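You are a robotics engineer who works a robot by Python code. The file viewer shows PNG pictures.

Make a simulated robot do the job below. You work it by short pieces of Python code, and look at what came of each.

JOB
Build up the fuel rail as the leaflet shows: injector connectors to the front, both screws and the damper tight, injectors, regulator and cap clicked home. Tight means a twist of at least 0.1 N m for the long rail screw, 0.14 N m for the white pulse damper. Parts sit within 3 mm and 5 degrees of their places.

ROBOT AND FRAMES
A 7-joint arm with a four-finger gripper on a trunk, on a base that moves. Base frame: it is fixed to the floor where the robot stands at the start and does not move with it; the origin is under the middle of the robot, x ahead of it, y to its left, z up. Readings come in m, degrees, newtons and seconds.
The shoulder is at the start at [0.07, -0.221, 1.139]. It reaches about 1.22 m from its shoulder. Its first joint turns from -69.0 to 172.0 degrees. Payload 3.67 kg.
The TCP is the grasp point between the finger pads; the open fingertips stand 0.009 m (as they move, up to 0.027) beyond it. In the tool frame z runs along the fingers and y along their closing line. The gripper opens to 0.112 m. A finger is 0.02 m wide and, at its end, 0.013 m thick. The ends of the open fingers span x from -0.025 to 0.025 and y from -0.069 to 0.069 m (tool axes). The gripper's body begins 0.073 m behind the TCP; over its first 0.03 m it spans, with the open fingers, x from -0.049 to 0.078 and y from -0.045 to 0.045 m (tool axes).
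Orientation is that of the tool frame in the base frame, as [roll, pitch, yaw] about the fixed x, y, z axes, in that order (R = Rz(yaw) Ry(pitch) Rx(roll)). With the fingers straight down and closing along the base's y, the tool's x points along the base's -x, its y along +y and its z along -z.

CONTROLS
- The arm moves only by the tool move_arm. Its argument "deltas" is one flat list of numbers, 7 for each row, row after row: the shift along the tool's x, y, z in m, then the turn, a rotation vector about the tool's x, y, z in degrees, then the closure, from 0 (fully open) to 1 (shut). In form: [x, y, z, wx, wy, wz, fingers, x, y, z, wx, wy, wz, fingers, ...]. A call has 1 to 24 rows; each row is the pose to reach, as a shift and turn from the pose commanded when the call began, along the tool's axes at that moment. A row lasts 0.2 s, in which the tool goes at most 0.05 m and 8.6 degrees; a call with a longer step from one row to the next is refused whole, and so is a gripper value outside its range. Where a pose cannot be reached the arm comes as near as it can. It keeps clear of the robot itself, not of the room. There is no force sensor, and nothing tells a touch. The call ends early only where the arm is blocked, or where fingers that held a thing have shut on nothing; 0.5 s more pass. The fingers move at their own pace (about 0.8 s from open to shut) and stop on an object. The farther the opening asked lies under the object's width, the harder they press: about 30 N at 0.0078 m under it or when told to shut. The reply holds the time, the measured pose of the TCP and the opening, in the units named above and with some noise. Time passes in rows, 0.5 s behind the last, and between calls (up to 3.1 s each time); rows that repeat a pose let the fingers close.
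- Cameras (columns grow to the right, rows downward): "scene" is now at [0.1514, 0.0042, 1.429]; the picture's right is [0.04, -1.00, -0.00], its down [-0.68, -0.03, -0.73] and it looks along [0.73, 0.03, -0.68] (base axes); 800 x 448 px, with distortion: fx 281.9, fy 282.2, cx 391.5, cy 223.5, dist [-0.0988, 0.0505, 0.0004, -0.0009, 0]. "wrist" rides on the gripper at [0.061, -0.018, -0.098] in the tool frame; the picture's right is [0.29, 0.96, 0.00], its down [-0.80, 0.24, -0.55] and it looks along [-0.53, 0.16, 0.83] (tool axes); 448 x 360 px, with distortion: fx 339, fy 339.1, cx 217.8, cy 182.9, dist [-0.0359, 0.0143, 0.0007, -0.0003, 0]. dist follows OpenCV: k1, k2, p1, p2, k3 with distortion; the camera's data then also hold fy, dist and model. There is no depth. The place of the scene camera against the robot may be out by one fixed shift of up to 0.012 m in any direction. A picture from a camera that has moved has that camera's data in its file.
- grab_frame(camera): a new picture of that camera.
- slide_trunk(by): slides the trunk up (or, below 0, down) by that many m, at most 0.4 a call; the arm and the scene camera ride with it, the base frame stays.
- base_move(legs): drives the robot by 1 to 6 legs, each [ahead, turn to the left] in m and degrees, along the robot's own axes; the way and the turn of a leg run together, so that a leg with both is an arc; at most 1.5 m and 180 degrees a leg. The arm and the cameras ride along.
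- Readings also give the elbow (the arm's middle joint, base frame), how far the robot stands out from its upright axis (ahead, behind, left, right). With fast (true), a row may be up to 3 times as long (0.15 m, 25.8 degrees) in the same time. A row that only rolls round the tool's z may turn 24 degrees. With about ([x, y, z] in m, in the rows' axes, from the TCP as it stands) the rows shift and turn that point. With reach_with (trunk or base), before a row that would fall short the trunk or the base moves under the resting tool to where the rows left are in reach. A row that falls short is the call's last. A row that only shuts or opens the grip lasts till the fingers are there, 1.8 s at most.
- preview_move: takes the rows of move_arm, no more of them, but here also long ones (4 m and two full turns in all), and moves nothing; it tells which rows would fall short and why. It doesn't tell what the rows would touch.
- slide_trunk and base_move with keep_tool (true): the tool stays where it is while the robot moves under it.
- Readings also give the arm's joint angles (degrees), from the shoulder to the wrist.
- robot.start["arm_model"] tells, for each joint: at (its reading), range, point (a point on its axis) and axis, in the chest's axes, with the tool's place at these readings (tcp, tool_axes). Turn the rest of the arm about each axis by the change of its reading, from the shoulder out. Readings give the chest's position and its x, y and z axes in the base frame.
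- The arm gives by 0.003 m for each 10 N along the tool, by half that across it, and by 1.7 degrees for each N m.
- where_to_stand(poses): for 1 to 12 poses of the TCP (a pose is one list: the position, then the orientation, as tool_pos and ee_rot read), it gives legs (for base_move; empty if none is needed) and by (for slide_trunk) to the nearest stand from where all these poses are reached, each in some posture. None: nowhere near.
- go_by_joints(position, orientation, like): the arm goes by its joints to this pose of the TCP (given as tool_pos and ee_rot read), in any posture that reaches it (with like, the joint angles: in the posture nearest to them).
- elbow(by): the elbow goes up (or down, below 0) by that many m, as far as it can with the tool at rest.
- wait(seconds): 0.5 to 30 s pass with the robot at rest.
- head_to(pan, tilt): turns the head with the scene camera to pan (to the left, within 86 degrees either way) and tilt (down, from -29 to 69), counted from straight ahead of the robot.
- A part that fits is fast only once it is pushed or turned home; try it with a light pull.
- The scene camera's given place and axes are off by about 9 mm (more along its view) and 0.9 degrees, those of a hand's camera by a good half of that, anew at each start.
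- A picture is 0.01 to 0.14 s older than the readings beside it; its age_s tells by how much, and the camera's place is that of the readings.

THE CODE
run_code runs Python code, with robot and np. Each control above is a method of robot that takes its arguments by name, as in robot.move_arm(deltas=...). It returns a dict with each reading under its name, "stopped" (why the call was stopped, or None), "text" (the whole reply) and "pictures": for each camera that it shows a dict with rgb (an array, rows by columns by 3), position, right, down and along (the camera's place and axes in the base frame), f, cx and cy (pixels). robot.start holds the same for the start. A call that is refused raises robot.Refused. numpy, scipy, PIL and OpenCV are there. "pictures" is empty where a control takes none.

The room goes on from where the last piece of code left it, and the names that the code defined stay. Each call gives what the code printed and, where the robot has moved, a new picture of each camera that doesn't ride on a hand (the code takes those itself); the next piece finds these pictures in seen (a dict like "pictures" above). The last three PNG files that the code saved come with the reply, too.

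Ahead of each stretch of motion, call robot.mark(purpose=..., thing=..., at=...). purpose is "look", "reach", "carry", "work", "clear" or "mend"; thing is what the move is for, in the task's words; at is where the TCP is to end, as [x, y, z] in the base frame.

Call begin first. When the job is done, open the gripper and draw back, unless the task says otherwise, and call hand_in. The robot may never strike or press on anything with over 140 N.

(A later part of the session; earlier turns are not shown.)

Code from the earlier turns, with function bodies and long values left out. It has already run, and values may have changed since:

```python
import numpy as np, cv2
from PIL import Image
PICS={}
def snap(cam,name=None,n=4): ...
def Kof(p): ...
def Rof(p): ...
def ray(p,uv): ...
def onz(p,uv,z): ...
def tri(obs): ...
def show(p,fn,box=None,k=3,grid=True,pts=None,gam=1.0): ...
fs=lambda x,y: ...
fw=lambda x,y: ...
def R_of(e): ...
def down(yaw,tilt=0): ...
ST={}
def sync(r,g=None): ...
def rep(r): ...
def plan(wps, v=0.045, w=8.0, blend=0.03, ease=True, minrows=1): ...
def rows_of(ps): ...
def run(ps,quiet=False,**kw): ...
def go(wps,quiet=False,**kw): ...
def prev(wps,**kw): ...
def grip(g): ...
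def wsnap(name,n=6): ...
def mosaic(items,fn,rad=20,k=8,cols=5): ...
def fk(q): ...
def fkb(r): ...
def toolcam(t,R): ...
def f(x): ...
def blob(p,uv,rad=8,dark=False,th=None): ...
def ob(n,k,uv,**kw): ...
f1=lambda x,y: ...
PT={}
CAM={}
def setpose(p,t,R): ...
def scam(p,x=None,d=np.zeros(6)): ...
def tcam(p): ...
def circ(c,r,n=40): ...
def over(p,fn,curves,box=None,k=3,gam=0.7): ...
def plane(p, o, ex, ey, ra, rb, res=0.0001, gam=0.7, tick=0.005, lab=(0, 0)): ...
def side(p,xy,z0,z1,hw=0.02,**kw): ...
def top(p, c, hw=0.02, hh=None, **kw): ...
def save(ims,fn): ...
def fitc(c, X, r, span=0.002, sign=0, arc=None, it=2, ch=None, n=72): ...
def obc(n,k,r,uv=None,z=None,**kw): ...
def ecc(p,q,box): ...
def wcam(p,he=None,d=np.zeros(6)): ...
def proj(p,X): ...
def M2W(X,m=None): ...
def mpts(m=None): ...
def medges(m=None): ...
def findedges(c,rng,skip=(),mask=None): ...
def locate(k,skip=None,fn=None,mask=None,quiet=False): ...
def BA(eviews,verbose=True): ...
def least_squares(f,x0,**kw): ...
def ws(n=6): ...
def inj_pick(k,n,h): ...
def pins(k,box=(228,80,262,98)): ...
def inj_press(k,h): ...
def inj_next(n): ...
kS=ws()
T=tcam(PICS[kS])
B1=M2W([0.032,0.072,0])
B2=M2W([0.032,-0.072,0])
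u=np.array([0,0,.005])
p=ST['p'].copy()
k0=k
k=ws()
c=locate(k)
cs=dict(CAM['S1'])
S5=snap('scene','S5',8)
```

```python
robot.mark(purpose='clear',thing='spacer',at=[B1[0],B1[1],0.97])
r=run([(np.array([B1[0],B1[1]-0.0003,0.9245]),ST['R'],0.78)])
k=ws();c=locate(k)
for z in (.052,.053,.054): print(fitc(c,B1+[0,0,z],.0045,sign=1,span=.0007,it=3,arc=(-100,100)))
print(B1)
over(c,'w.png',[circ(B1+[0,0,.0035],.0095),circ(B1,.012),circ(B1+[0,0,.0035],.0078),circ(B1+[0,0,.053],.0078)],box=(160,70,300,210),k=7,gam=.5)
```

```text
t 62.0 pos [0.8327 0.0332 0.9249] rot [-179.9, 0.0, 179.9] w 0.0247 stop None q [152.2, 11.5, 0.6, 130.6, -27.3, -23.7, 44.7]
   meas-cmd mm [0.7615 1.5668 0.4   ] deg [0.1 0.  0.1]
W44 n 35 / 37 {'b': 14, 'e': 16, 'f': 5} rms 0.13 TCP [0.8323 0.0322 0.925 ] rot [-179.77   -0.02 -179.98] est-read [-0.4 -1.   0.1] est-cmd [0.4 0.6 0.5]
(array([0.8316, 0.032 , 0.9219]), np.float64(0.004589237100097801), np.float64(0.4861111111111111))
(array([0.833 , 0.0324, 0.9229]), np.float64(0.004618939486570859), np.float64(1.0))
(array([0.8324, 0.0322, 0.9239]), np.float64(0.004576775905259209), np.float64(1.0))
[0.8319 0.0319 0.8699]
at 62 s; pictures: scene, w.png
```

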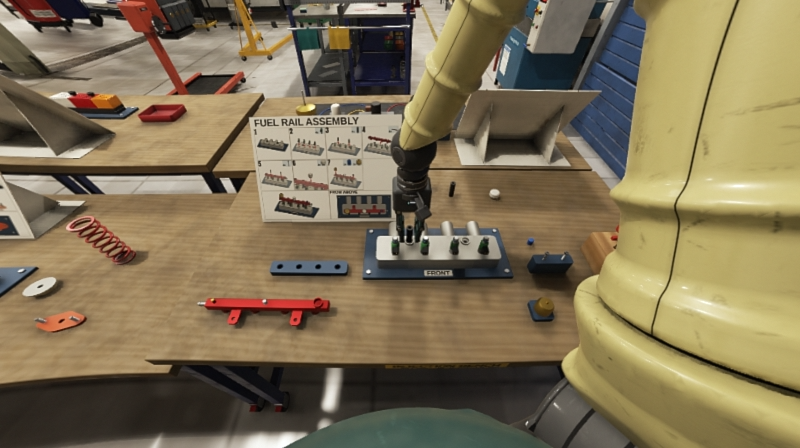

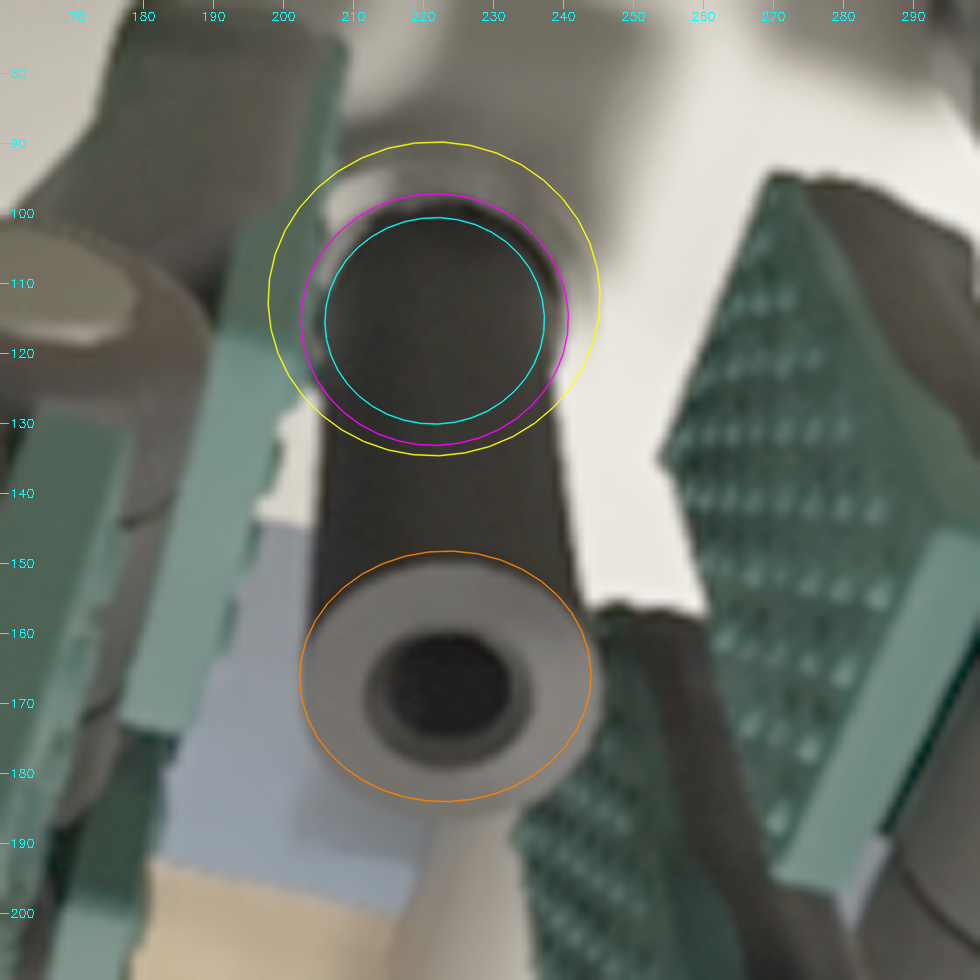

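```python
I=np.array([1.068,-0.1154,0.872]);p=ST['p'].copy()
robot.mark(purpose='reach',thing='spacer',at=[I[0],I[1],0.873])
wp=[([p[0],p[1],0.978],None,None,0.028),([I[0]-0.01,I[1],0.96],down(180),0.66),([I[0],I[1],0.92],None,None,0.03)]
prev(wp,blend=.02)
r=go(wp,blend=0.02)
k=ws();over(wcam(PICS[k]),'w.png',[circ(I,.008),circ(I-[0,0,.054],.008)])
```

```text
10 every row is in reach
t 64.4 pos [ 1.0686 -0.1131  0.9185] rot [-180.0, -0.1, -180.0] w 0.0377 stop None q [143.5, 30.3, -4.8, 100.6, -32.1, -42.1, 26.1]
   meas-cmd mm [ 0.6  2.3 -1.5] deg [ 0.   0.1 -0. ]
at 64 s; pictures: scene, w.png
```

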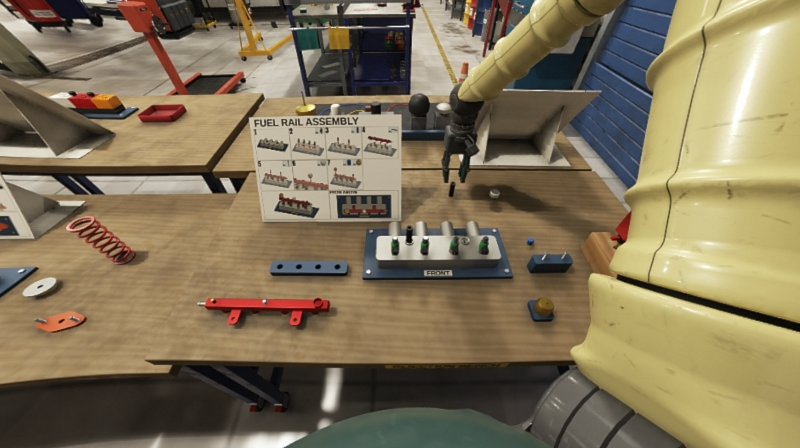

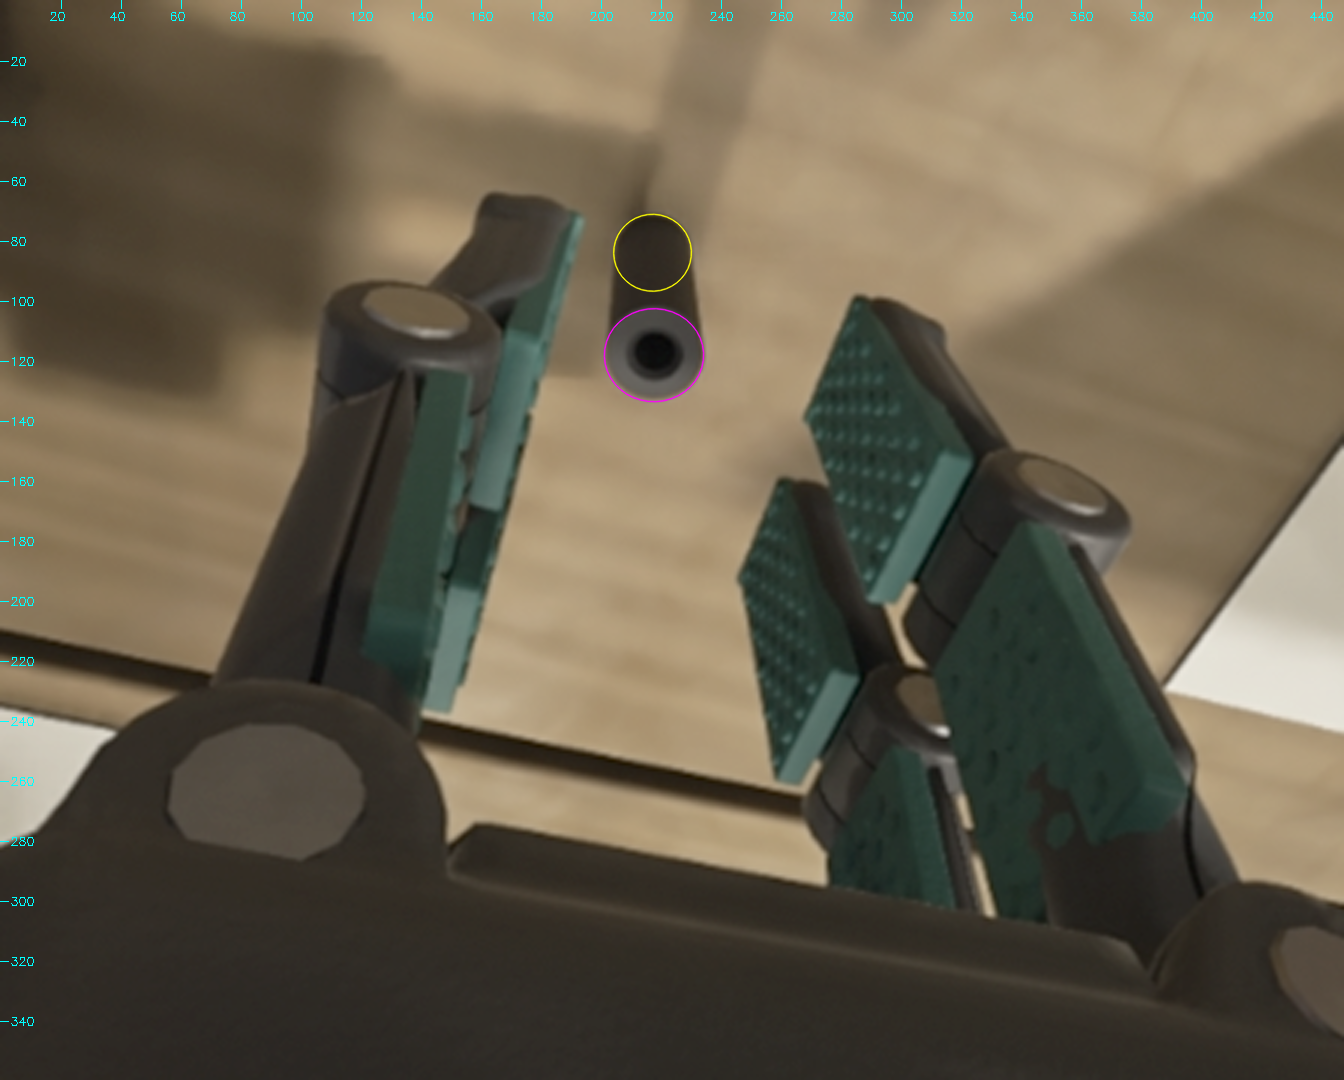

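```python
p=PICS[k];c=wcam(p);X,rr,q=fitc(c,I,.0045,sign=1,span=.0007,arc=(-100,100));print(X,rr,q)
ST['p']=(ST['p']+3*p['tp'])/4
g=np.array([X[0],X[1],0.873])
r=go([(g,None,0.72)],v=0.017)
k=ws();T=tcam(PICS[k]);X,rr,q=fitc(T,[0,0,0.001],.0079,sign=1,span=.002,it=3,arc=(-80,80));print(X,rr,q)
X=onz(T,blob(PICS[k],(223.5,167),rad=16,dark=True),0.002);print(X)
assert np.linalg.norm(X[:2])<.002
r=grip(1.0);kS=ws();assert 0.011<r['grip_width']<0.0135
robot.mark(purpose='carry',thing='spacer',at=[B2[0],B2[1],0.925])
r=go([([g[0]-.005,g[1],0.965],None,None,0.03),([B2[0],B2[1],0.972],None,None),([B2[0],B2[1],0.938],None,None,0.018)],blend=0.025)
k=ws();c=locate(k);over(c,'w.png',[circ(B2+[0,0,.0035],.0095),circ(PT['h3']+[0,0,.054],.0046),circ(PT['h4']+[0,0,.054],.0046)]);print(B2-c['ep'],ecc(PICS['W42'],PICS[k],(212,150,245,186)))
```

```text
[ 1.0676 -0.1154  0.872 ] 0.004587131391946219 1.0
t 65.7 pos [ 1.0679 -0.1144  0.8734] rot [-180.0, -0.2, -180.0] w 0.0316 stop None q [139.7, 30.9, -4.6, 100.5, -33.2, -38.6, 26.8]
   meas-cmd mm [0.2693 1.0006 0.4   ] deg [ 0.   0.2 -0. ]
[ 0.0011 -0.0002  0.001 ] 0.007993583797051985 0.6944444444444444
[-0.0003  0.0004  0.002 ]
t 66.2 pos [ 1.0693 -0.1168  0.8746] rot [-180.0, -0.2, -180.0] w 0.0104 stop None q [139.7, 31.0, -4.5, 100.4, -33.2, -38.6, 26.7]
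   meas-cmd mm [ 1.6693 -1.3994  1.6   ] deg [ 0.   0.2 -0. ]
Traceback (most recent call last):
  File "code41", line 8, in <module>
    r=grip(1.0);kS=ws();assert 0.011<r['grip_width']<0.0135
                               ^^^^^^^^^^^^^^^^^^^^^^^^^^^^
AssertionError
at 66 s; pictures: scene
```

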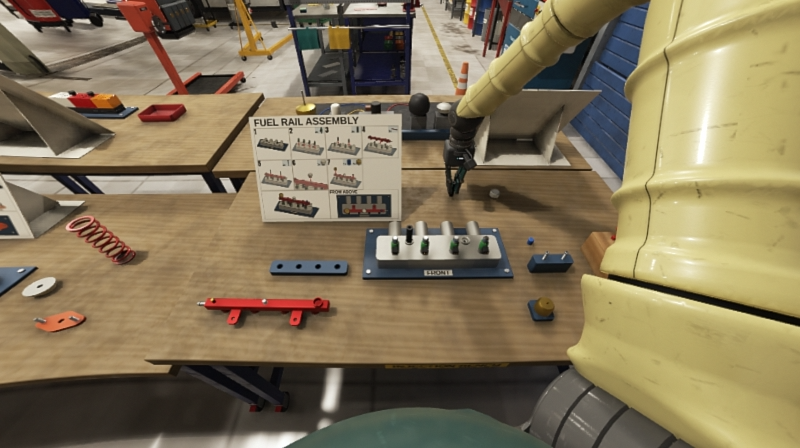

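```python
kS2=ws()
for kk,fn in((kS,'a.png'),(kS2,'w.png')): over(tcam(PICS[kk]),fn,[circ([0,0,0.0015],.008),circ([0,0,.0555],.008)],box=(160,70,300,210),k=6,gam=.5)
print(ecc(PICS[k],PICS[kS2],(380,150,448,250)))
```

```text
(array([-0.4408,  0.2951], dtype=float32), 0.498)
at 66 s; pictures: a.png, w.png
```

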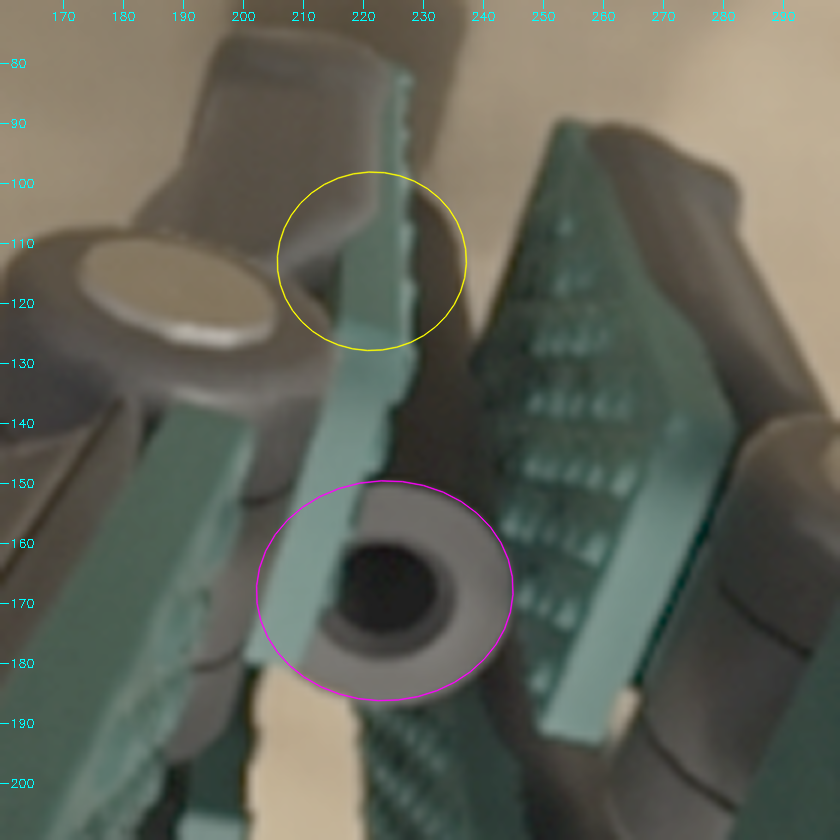

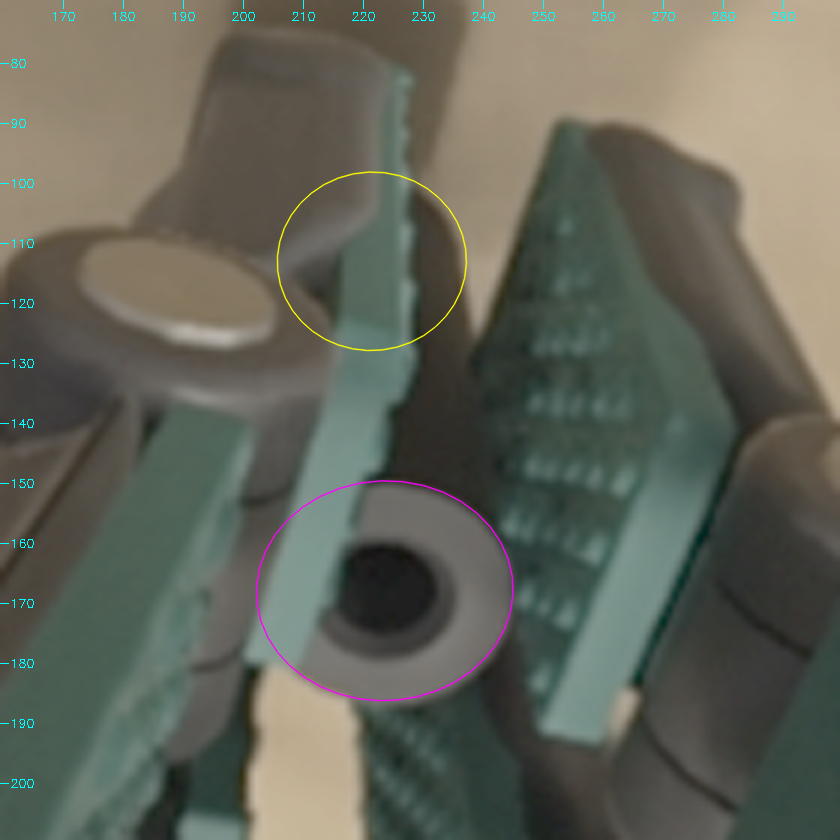

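```python
robot.mark(purpose='carry',thing='spacer',at=[B2[0],B2[1],0.925])
r=go([([g[0]-.005,g[1],0.965],None,None,0.03),([B2[0],B2[1],0.972],None,None),([B2[0],B2[1],0.938],None,None,0.018)],blend=0.025)
k=ws();c=locate(k);over(c,'w.png',[circ(B2+[0,0,.0035],.0095),circ(PT['h3']+[0,0,.054],.0046),circ(PT['h4']+[0,0,.054],.0046)]);print(B2-c['ep'],ecc(PICS['W42'],PICS[k],(212,150,245,186)))
save([plane(tcam(PICS[kk]),[0,0,.0555],[0,-1,0],[-1,0,0],(-.015,.015),(-.015,.015),res=.00005,gam=.5) for kk in ('W42',k)],'a.png')
```

```text
t 68.9 pos [ 0.8322 -0.1105  0.9388] rot [-180.0, -0.2, -180.0] w 0.0104 stop None q [160.9, 21.8, -14.6, 133.9, -36.0, -26.0, 35.9]
   meas-cmd mm [-0.4253  1.5652  0.8   ] deg [ 0.   0.2 -0. ]
W49 n 63 / 67 {'b': 26, 'e': 11, 'f': 9, 'l': 17} rms 0.36 TCP [ 0.8322 -0.1114  0.9387] rot [-179.91    0.06 -179.86] est-read [ 0.  -0.9 -0.1] est-cmd [-0.4  0.7  0.7]
[ 0.0004 -0.0007 -0.0688] (array([0.7699, 0.1154], dtype=float32), 0.965)
at 69 s; pictures: scene, w.png, a.png
```

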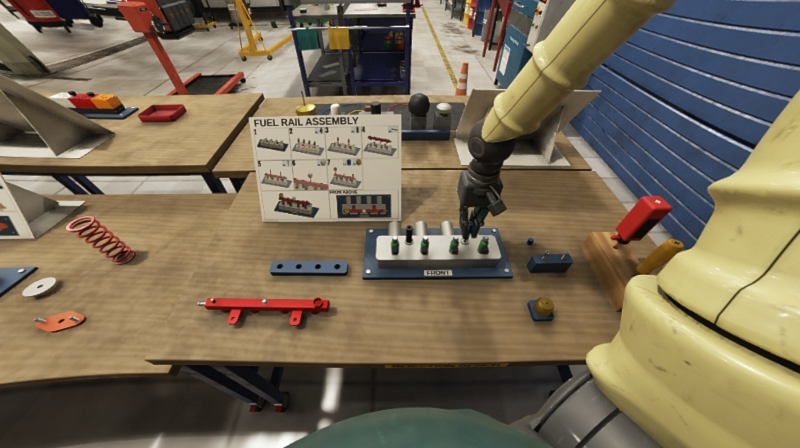

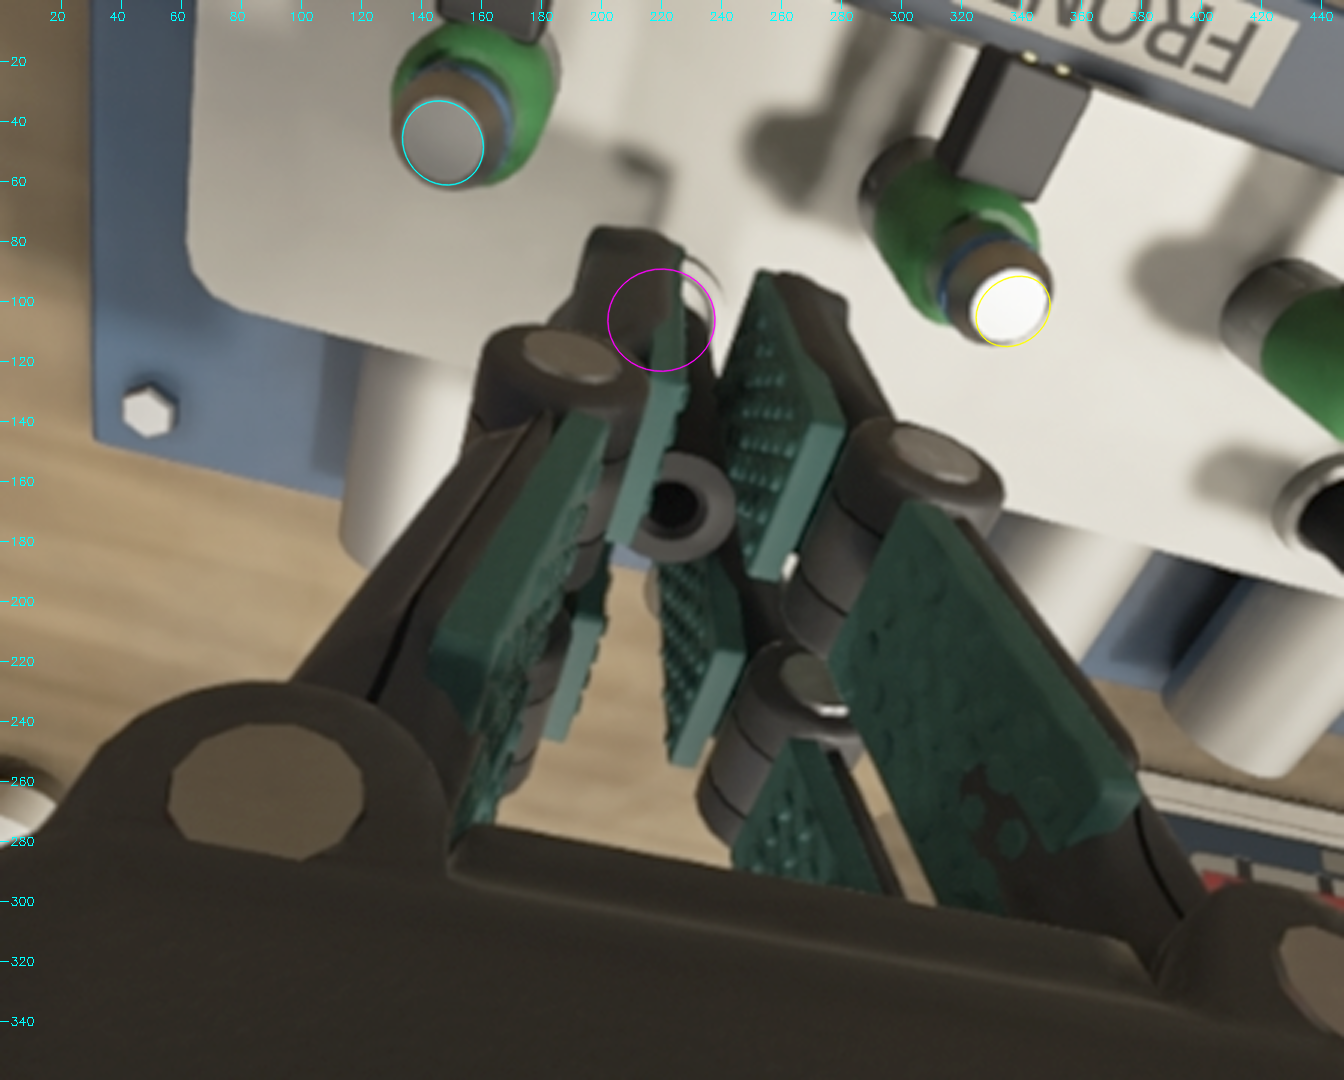

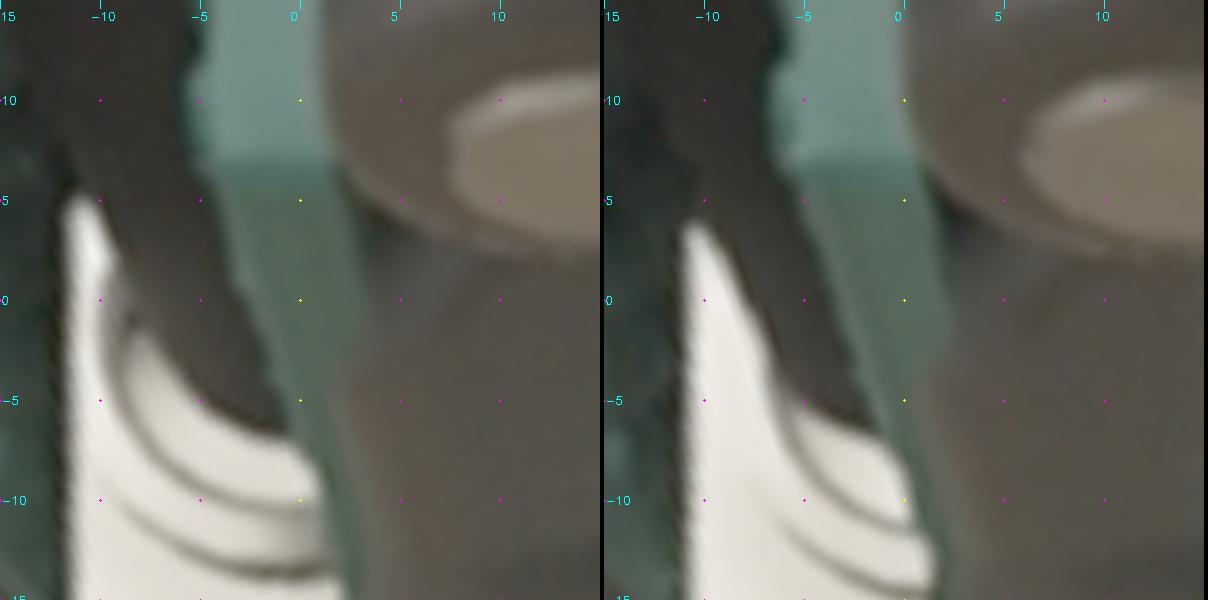

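```python
ST['p']=c['ep'].copy();k0=k
r=go([([B2[0]-.0003,B2[1],0.931],None,None),([B2[0]-.0003,B2[1],0.9225],None,None)],v=0.005,blend=0)
k=ws();c=locate(k);print(B2-c['ep'],ecc(PICS[k0],PICS[k],(212,150,245,186)))
if c['ep'][2]<0.9262:
    robot.mark(purpose='clear',thing='spacer',at=[B2[0],B2[1],0.97])
    r=run([(np.array([B2[0]-.0003,B2[1],0.9245]),ST['R'],0.78)])
    k=ws();c=locate(k);print(fitc(c,B2+[0,0,.0545],.0045,sign=1,span=.0007,it=3,arc=(-100,100)),B2);print(r['text'])
over(c,'w.png',[circ(B2+[0,0,.0035],.0095),circ(B2,.012),circ(B2+[0,0,.0035],.0078),circ(B2+[0,0,.0545],.0078)],box=(160,70,300,210),k=7,gam=.5)
prev([([0.83,-0.11,0.98],None,None),([0.666,0.361,0.95],down(270),None),([0.666,0.361,0.861],None,None),([0.666,0.361,0.95],None,None),([0.72,0.16,0.98],down(180),None),([0.80,-0.04,0.98],down(90),None),([0.80,-0.04,0.94],None,None)])
```

```text
t 70.0 pos [ 0.8326 -0.112   0.9248] rot [179.9, -0.2, 179.9] w 0.0104 stop None q [159.1, 21.7, -14.9, 133.8, -36.4, -24.1, 35.9]
   meas-cmd mm [0.2747 0.0652 2.3   ] deg [-0.1  0.2  0.1]
W50 n 60 / 60 {'b': 24, 'e': 11, 'f': 10, 'l': 15} rms 0.34 TCP [ 0.8326 -0.1127  0.9248] rot [-179.98    0.07 -179.84] est-read [-0.  -0.7  0. ] est-cmd [ 0.2 -0.6  2.3]
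[ 0.0001  0.0006 -0.0549] (array([ 0.0735, -0.0352], dtype=float32), 0.999)
t 70.8 pos [ 0.8335 -0.1134  0.9248] rot [179.9, -0.2, 179.9] w 0.0243 stop None q [159.1, 21.7, -14.9, 133.8, -36.3, -24.1, 35.9]
   meas-cmd mm [ 1.1747 -1.3348  0.3   ] deg [-0.1  0.2  0.1]
W51 n 52 / 57 {'b': 22, 'e': 11, 'f': 9, 'l': 10} rms 0.31 TCP [ 0.8337 -0.1129  0.9245] rot [ 179.91    0.11 -179.82] est-read [ 0.2  0.5 -0.3] est-cmd [ 1.4 -0.8 -0. ]
(array([ 0.8321, -0.1131,  0.9244]), np.float64(0.004481602586494025), np.float64(0.9722222222222222)) [ 0.8326 -0.1121  0.8699]
t: 70.8
tool_pos: [0.8335, -0.1134, 0.9248]
ee_rot: [179.9, -0.2, 179.9]
grip_width: 0.0243
joint angles: [159.1, 21.7, -14.9, 133.8, -36.3, -24.1, 35.9]
elbow: [0.6392, -0.2249, 1.5726]
joints allow a turn about the tool's z of: [220.0, -240.0]
trunk travel left (down, up): [-0.587, 0.253]
robot x, y, heading: [0.2201, 0.0449, 24.2]
stands out: [0.557, 0.28, 0.3, 0.505]
chest position: [0.2185, 0.0456, 1.1387]
chest axes: [[0.9113, 0.4117, 0.0], [-0.4117, 0.9113, 0.0004], [0.0002, -0.0003, 1.0]]
head pan, tilt: [-24.0, 47.1]
40 every row is in reach
at 71 s; pictures: scene, w.png
```

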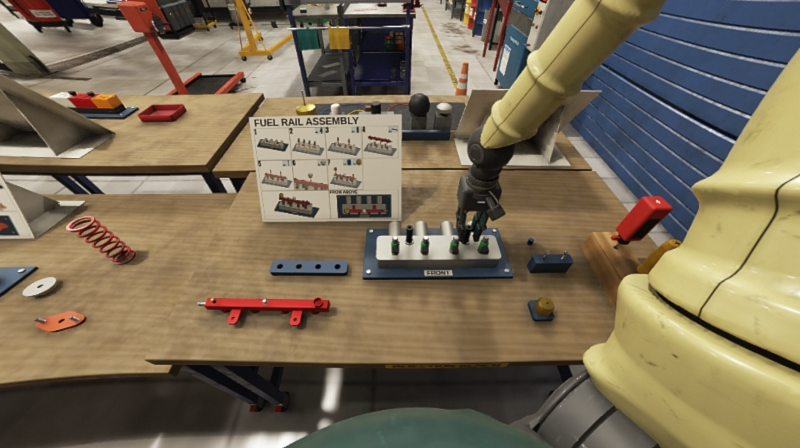

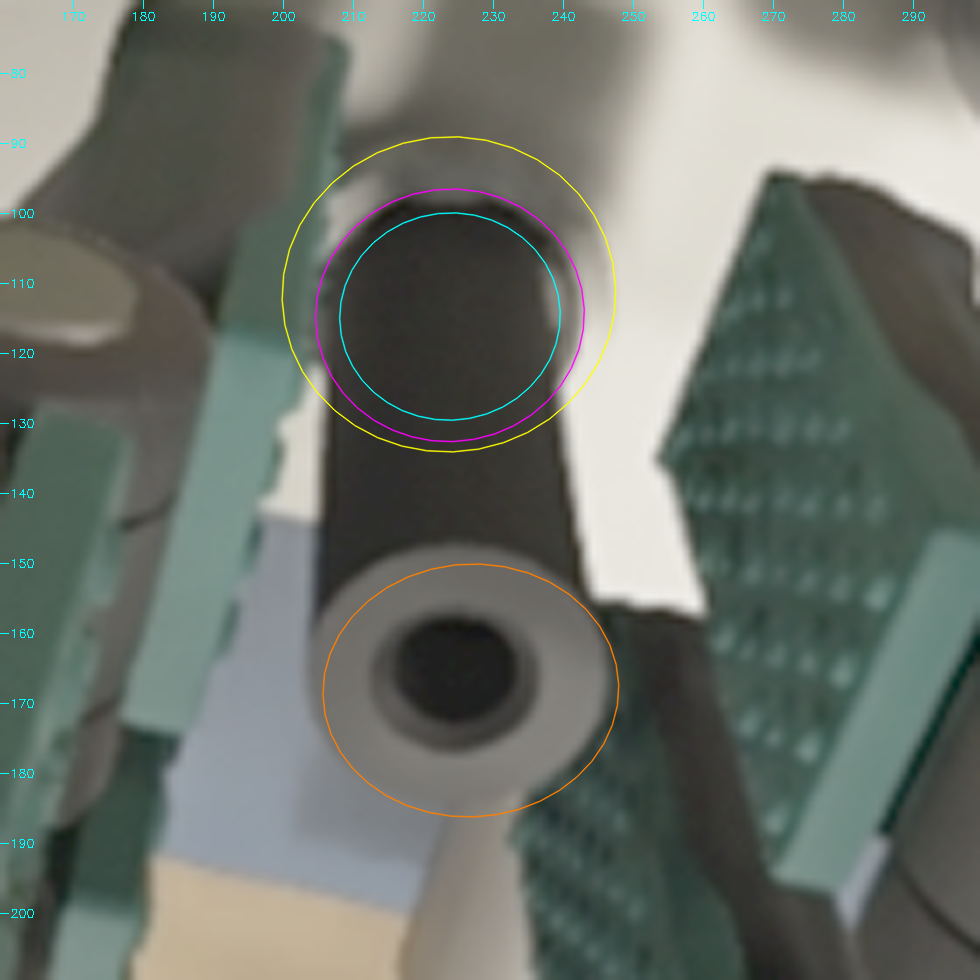

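```python
p=ST['p'].copy();N=PT['nip']
robot.mark(purpose='reach',thing='fuel rail',at=[N[0],N[1],0.861])
r=go([([p[0],p[1],0.982],None,None,0.028),([N[0],N[1]-0.02,0.975],down(270.2),0.55),([N[0],N[1]-0.01,0.94],None,None,0.03)],blend=0.02)
k=ws();kR1=k;over(wcam(PICS[k]),'w.png',[circ(N,.005),circ(PT['tA'],.003),circ(PT['tB'],.003)])
```

```text
t 74.5 pos [0.6664 0.3492 0.941 ] rot [179.8, 0.1, -89.9] w 0.0511 stop None q [141.1, 0.5, 42.4, 120.8, -44.2, -37.5, 7.1]
   meas-cmd mm [ 0.209  -2.0773  1.    ] deg [-0.2 -0.1  0.1]
at 75 s; pictures: scene, w.png
```

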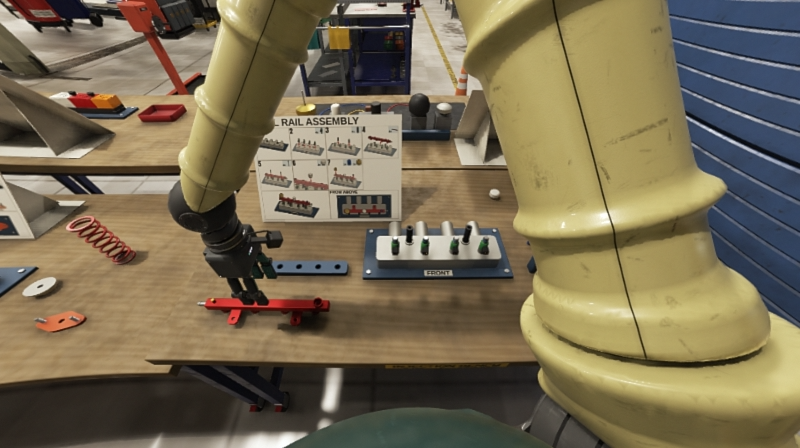

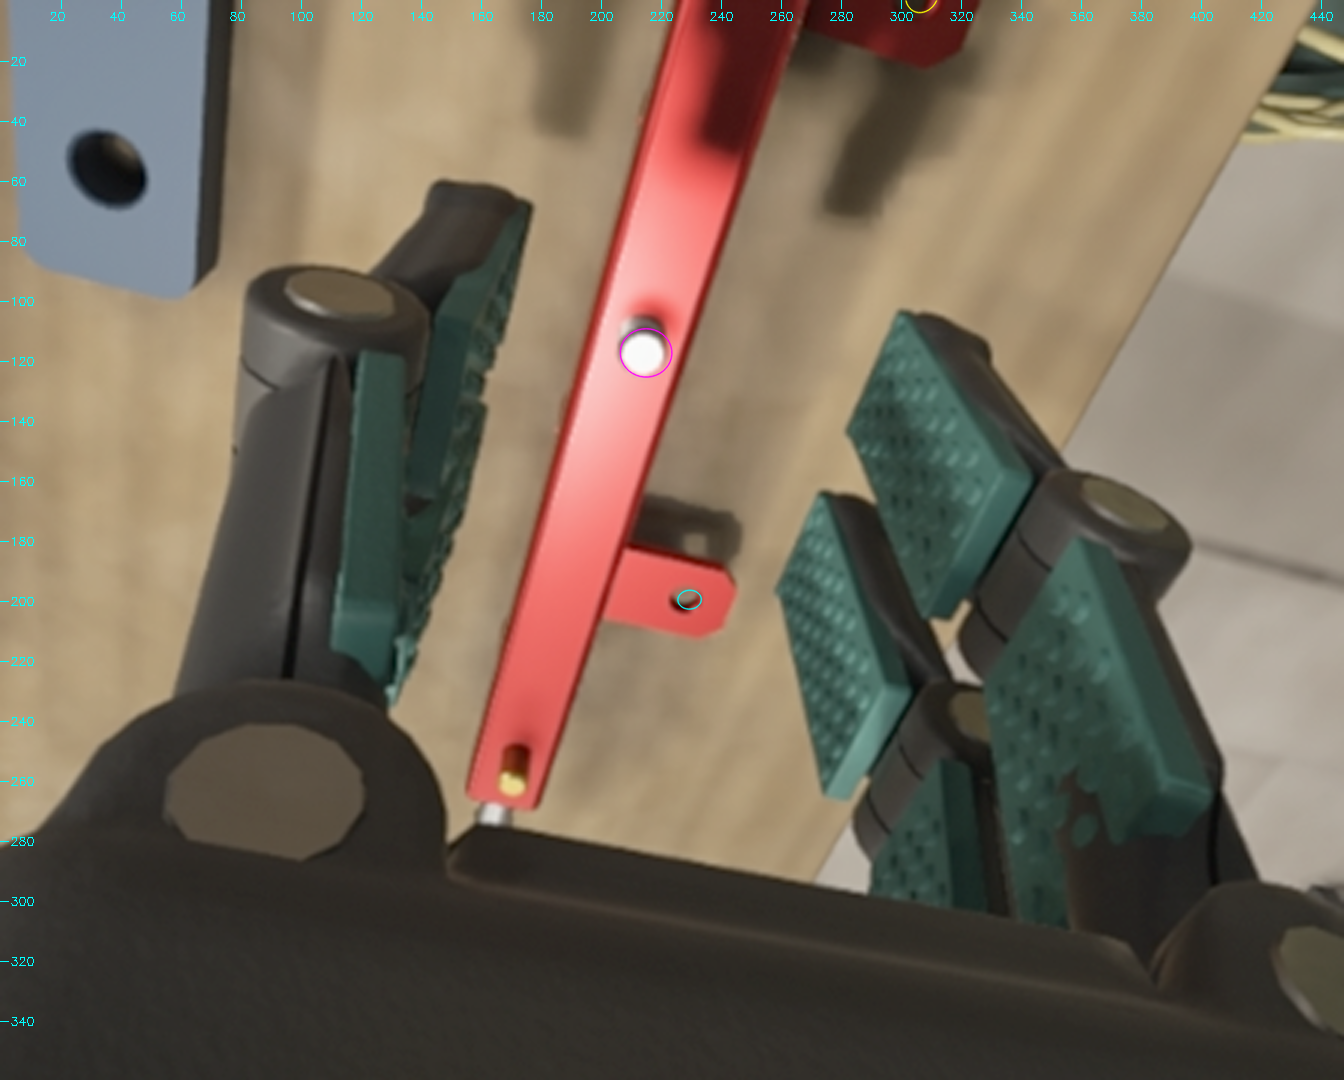

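```python
obc('nip',k,.004,sign=-1,span=.001,ch=[0,0,1]);obc('tB',k,.0035,sign=1,span=.001,ch=[1,-1,0]);obc('tB','W1',.0035,sign=1,span=.001,ch=[1,-1,0]);obc('tB','W0',.0035,sign=1,span=.001,ch=[1,-1,0]);obc('tA','W0',.0035,sign=1,span=.001,ch=[1,-1,0])
ob('port',k,fw(512,784));ob('port','W1',fw(695,259));ob('port','S1',f1(131,518))
ob('sock','W0',fw(695,430));ob('sock','S1',f1(552,528));ob('sock','S0',fs(507,649))
BA(['W0','W2c','W3','W6','W7'],False)
for n in ['nip','tA','tB','port','sock']: print(n,PT[n])
N=PT['nip']
Image.fromarray(np.vstack([top(CAM[kk],[N[0]-.012,N[1],0.853],.17,.035,res=.0002,tick=.01) for kk in (k,'W1','W0')])).save('a.png')
Image.fromarray(np.vstack([plane(CAM[kk],[N[0]-.01,N[1],0],[0,-1,0],[0,0,1],(-.17,.17),(.80,.88),res=.0002,tick=.01) for kk in ('W0','S0','S1')])).save('b.png')
save([side(CAM[k],PT['port'],.84,.88,.015,res=.00006),side(CAM[k],N,.84,.88,.015,res=.00006),side(CAM['W0'],PT['sock'],.83,.90,.02)],'c.png')
```

```text
nip W52 [213.7747 117.5575] [0.6668 0.3616 0.8631] r 0.0041 q 0.94
tB W52 [227.7963 199.2437] [0.635  0.433  0.8383] r 0.0036 q 0.69
tB W1 [217.4817  34.6793] [0.6348 0.4335 0.8383] r 0.0029 q 0.99
tB W0 [358.8895 149.8092] [0.6343 0.4329 0.8383] r 0.0031 q 0.79
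tA W0 [270.476  125.3209] [0.6345 0.289  0.8383] r 0.0032 q 0.97
HE [ 0.0623 -0.0212 -0.1069] sd [0.4973 0.3146 1.2783] rot [-0.2963  0.0515  0.5166] sd [0.095  0.1549 0.0959] scene [-0.0002 -0.0151  0.0023 -0.0003 -0.0065  0.0053] fing [ 0.4781 -0.1469 -0.9231  0.3156]
{'x': 0.8004, 'y': -0.0402, 'z': 0.8698, 'th': 0.0045, 'xf': -0.0244, 'xb': 0.052, 'ye': 0.155, 'pit': 0.0719, 'rh': 0.0079, 'l0': -0.045, 'l1': -0.0286, 'ly': 0.0355, 'lz': -0.0428, 'b0': -0.0349, 'b1': 0.1, 'by': 0.175, 'bz': -0.0353}
nip [0.6663 0.3613 0.8632]
tA [0.6345 0.2895 0.838 ]
tB [0.6343 0.4329 0.838 ]
port [0.666  0.4825 0.8648]
sock [0.6674 0.2397 0.8588]
at 75 s; pictures: a.png, b.png, c.png
```

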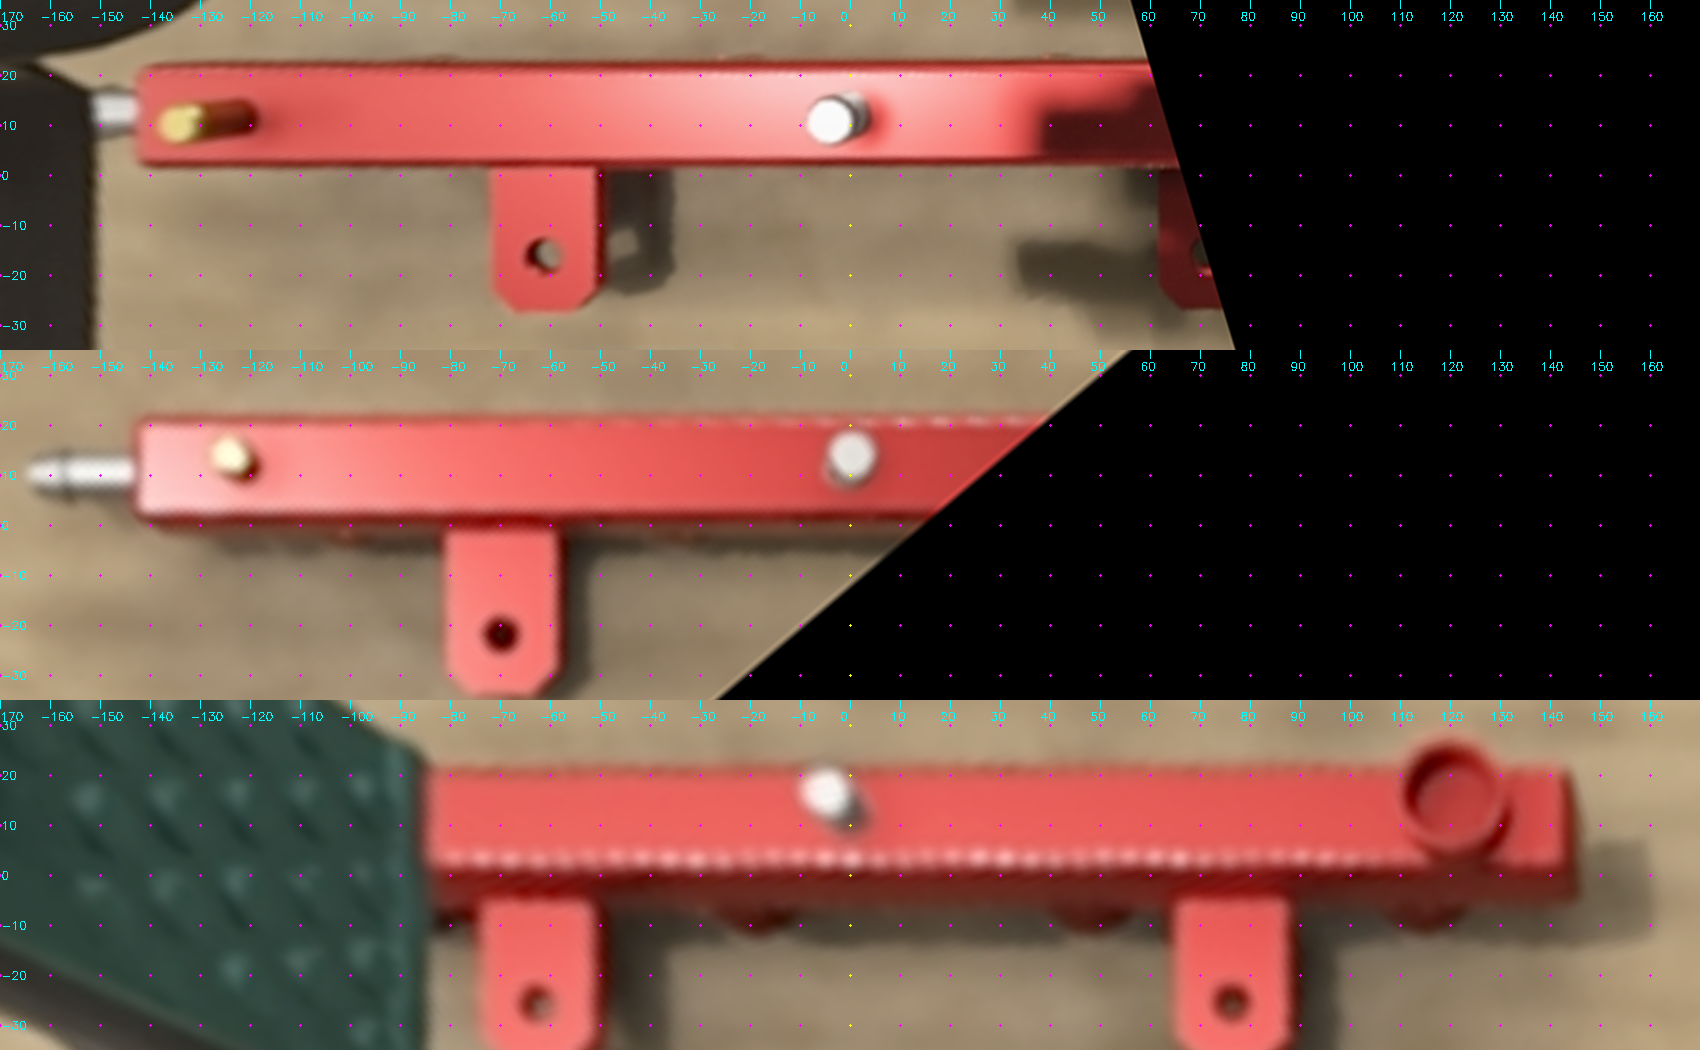

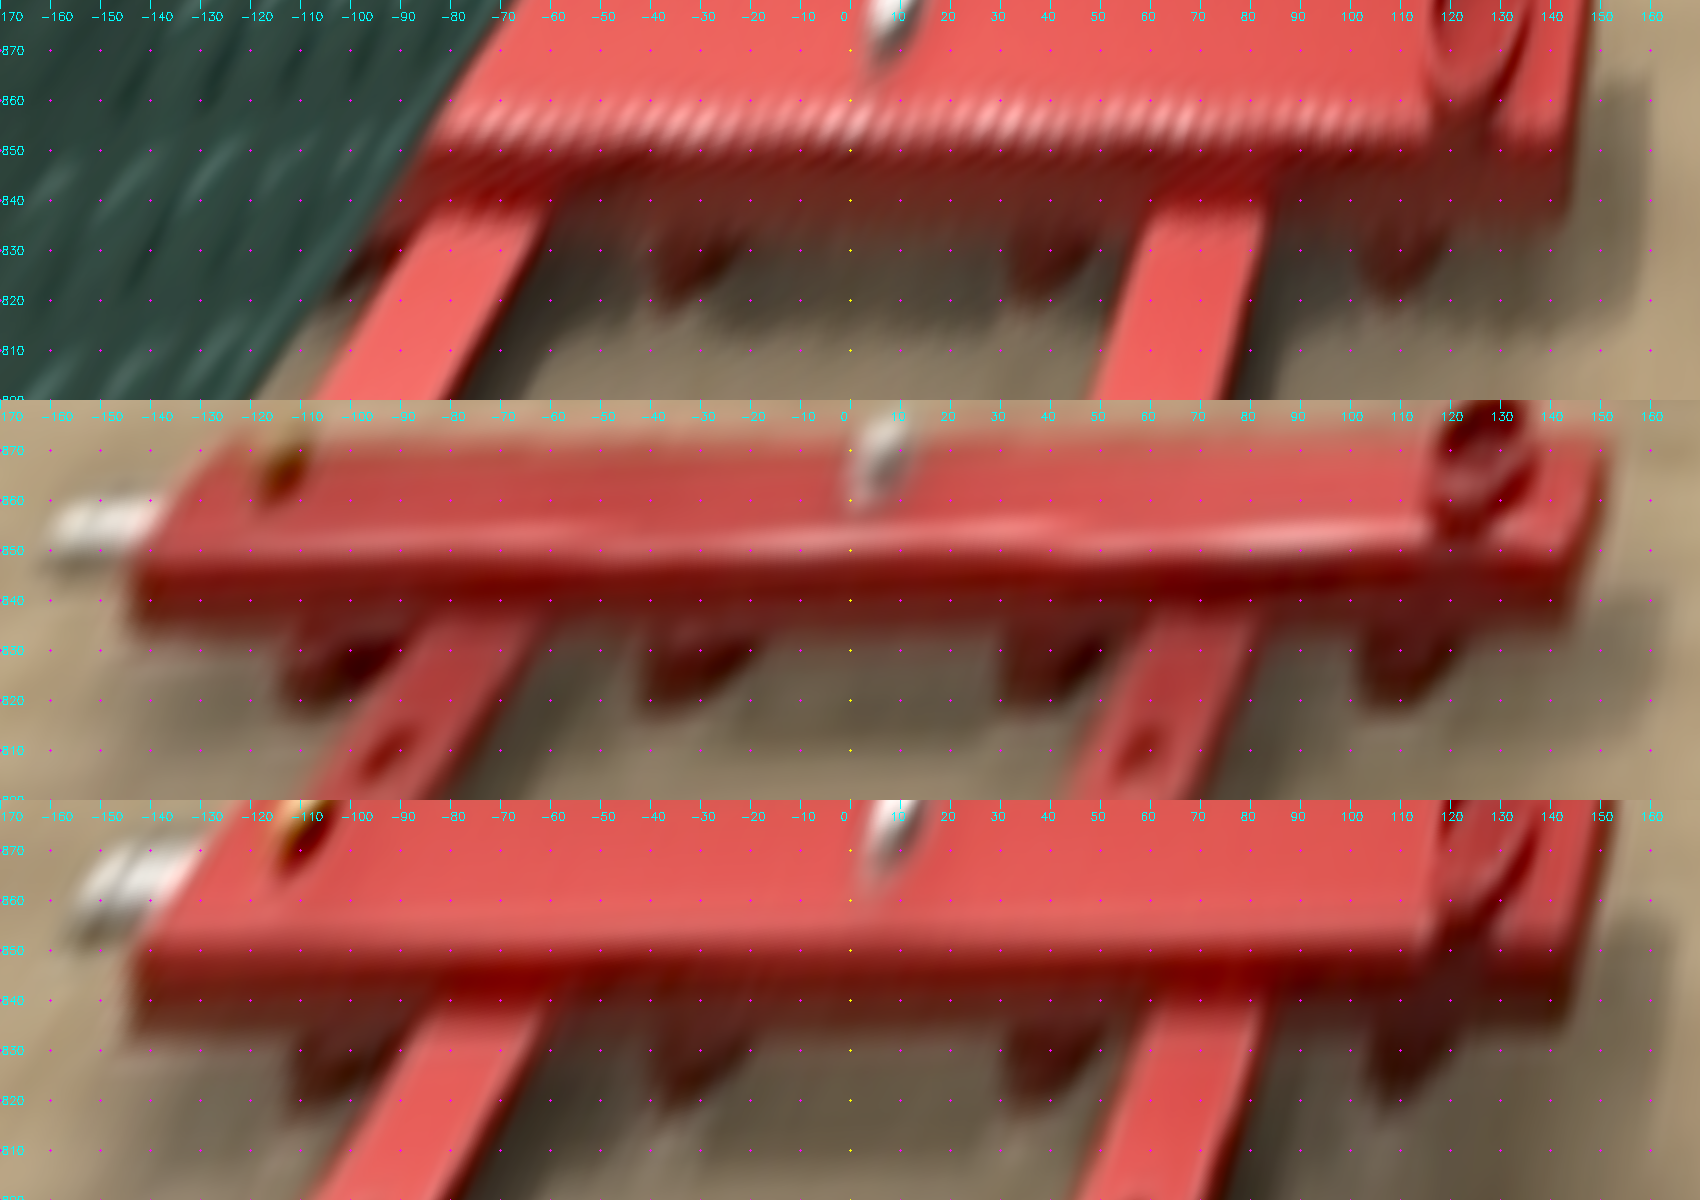

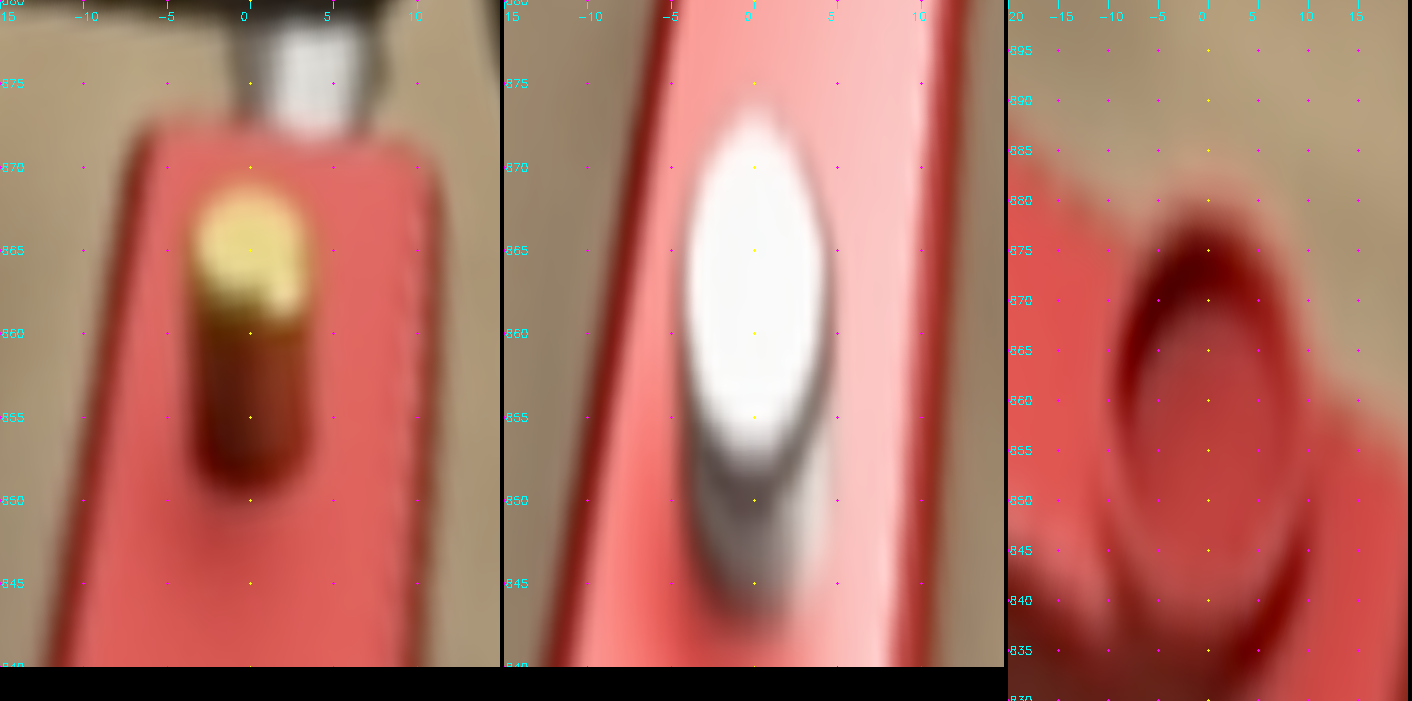

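```python
c=CAM[k];print(c['ep'],c['eR'].as_euler('xyz',degrees=True));ST['p']=c['ep'].copy()
r=go([([N[0],N[1],0.895],None,0.62,0.025),([N[0],N[1],0.855],None,0.68,0.018)],blend=.015)
k=ws();T=tcam(PICS[k]);X,rr,q=fitc(T,[0,0,-0.008],.004,sign=-1,span=.002,ch=[0,0,1],it=3);print(X,rr,q)
over(T,'w.png',[circ([0,0,-.008],.004),np.array([[.06,.01,.001],[-.143,.01,.001],[-.143,-.01,.001],[.06,-.01,.001]])])
```

```text
[0.666  0.349  0.9409] [179.7359   0.066  -89.8687]
t 76.2 pos [0.6671 0.3613 0.8534] rot [-179.9, -0.2, -89.9] w 0.0365 stop None q [135.2, -6.7, 37.6, 118.8, -48.5, -29.3, 11.1]
   meas-cmd mm [ 0.8303 -0.0352 -1.6   ] deg [0.1 0.2 0.1]
[-0.0004  0.0003 -0.008 ] 0.004009215918938199 0.861111111111111
at 76 s; pictures: scene, w.png
```

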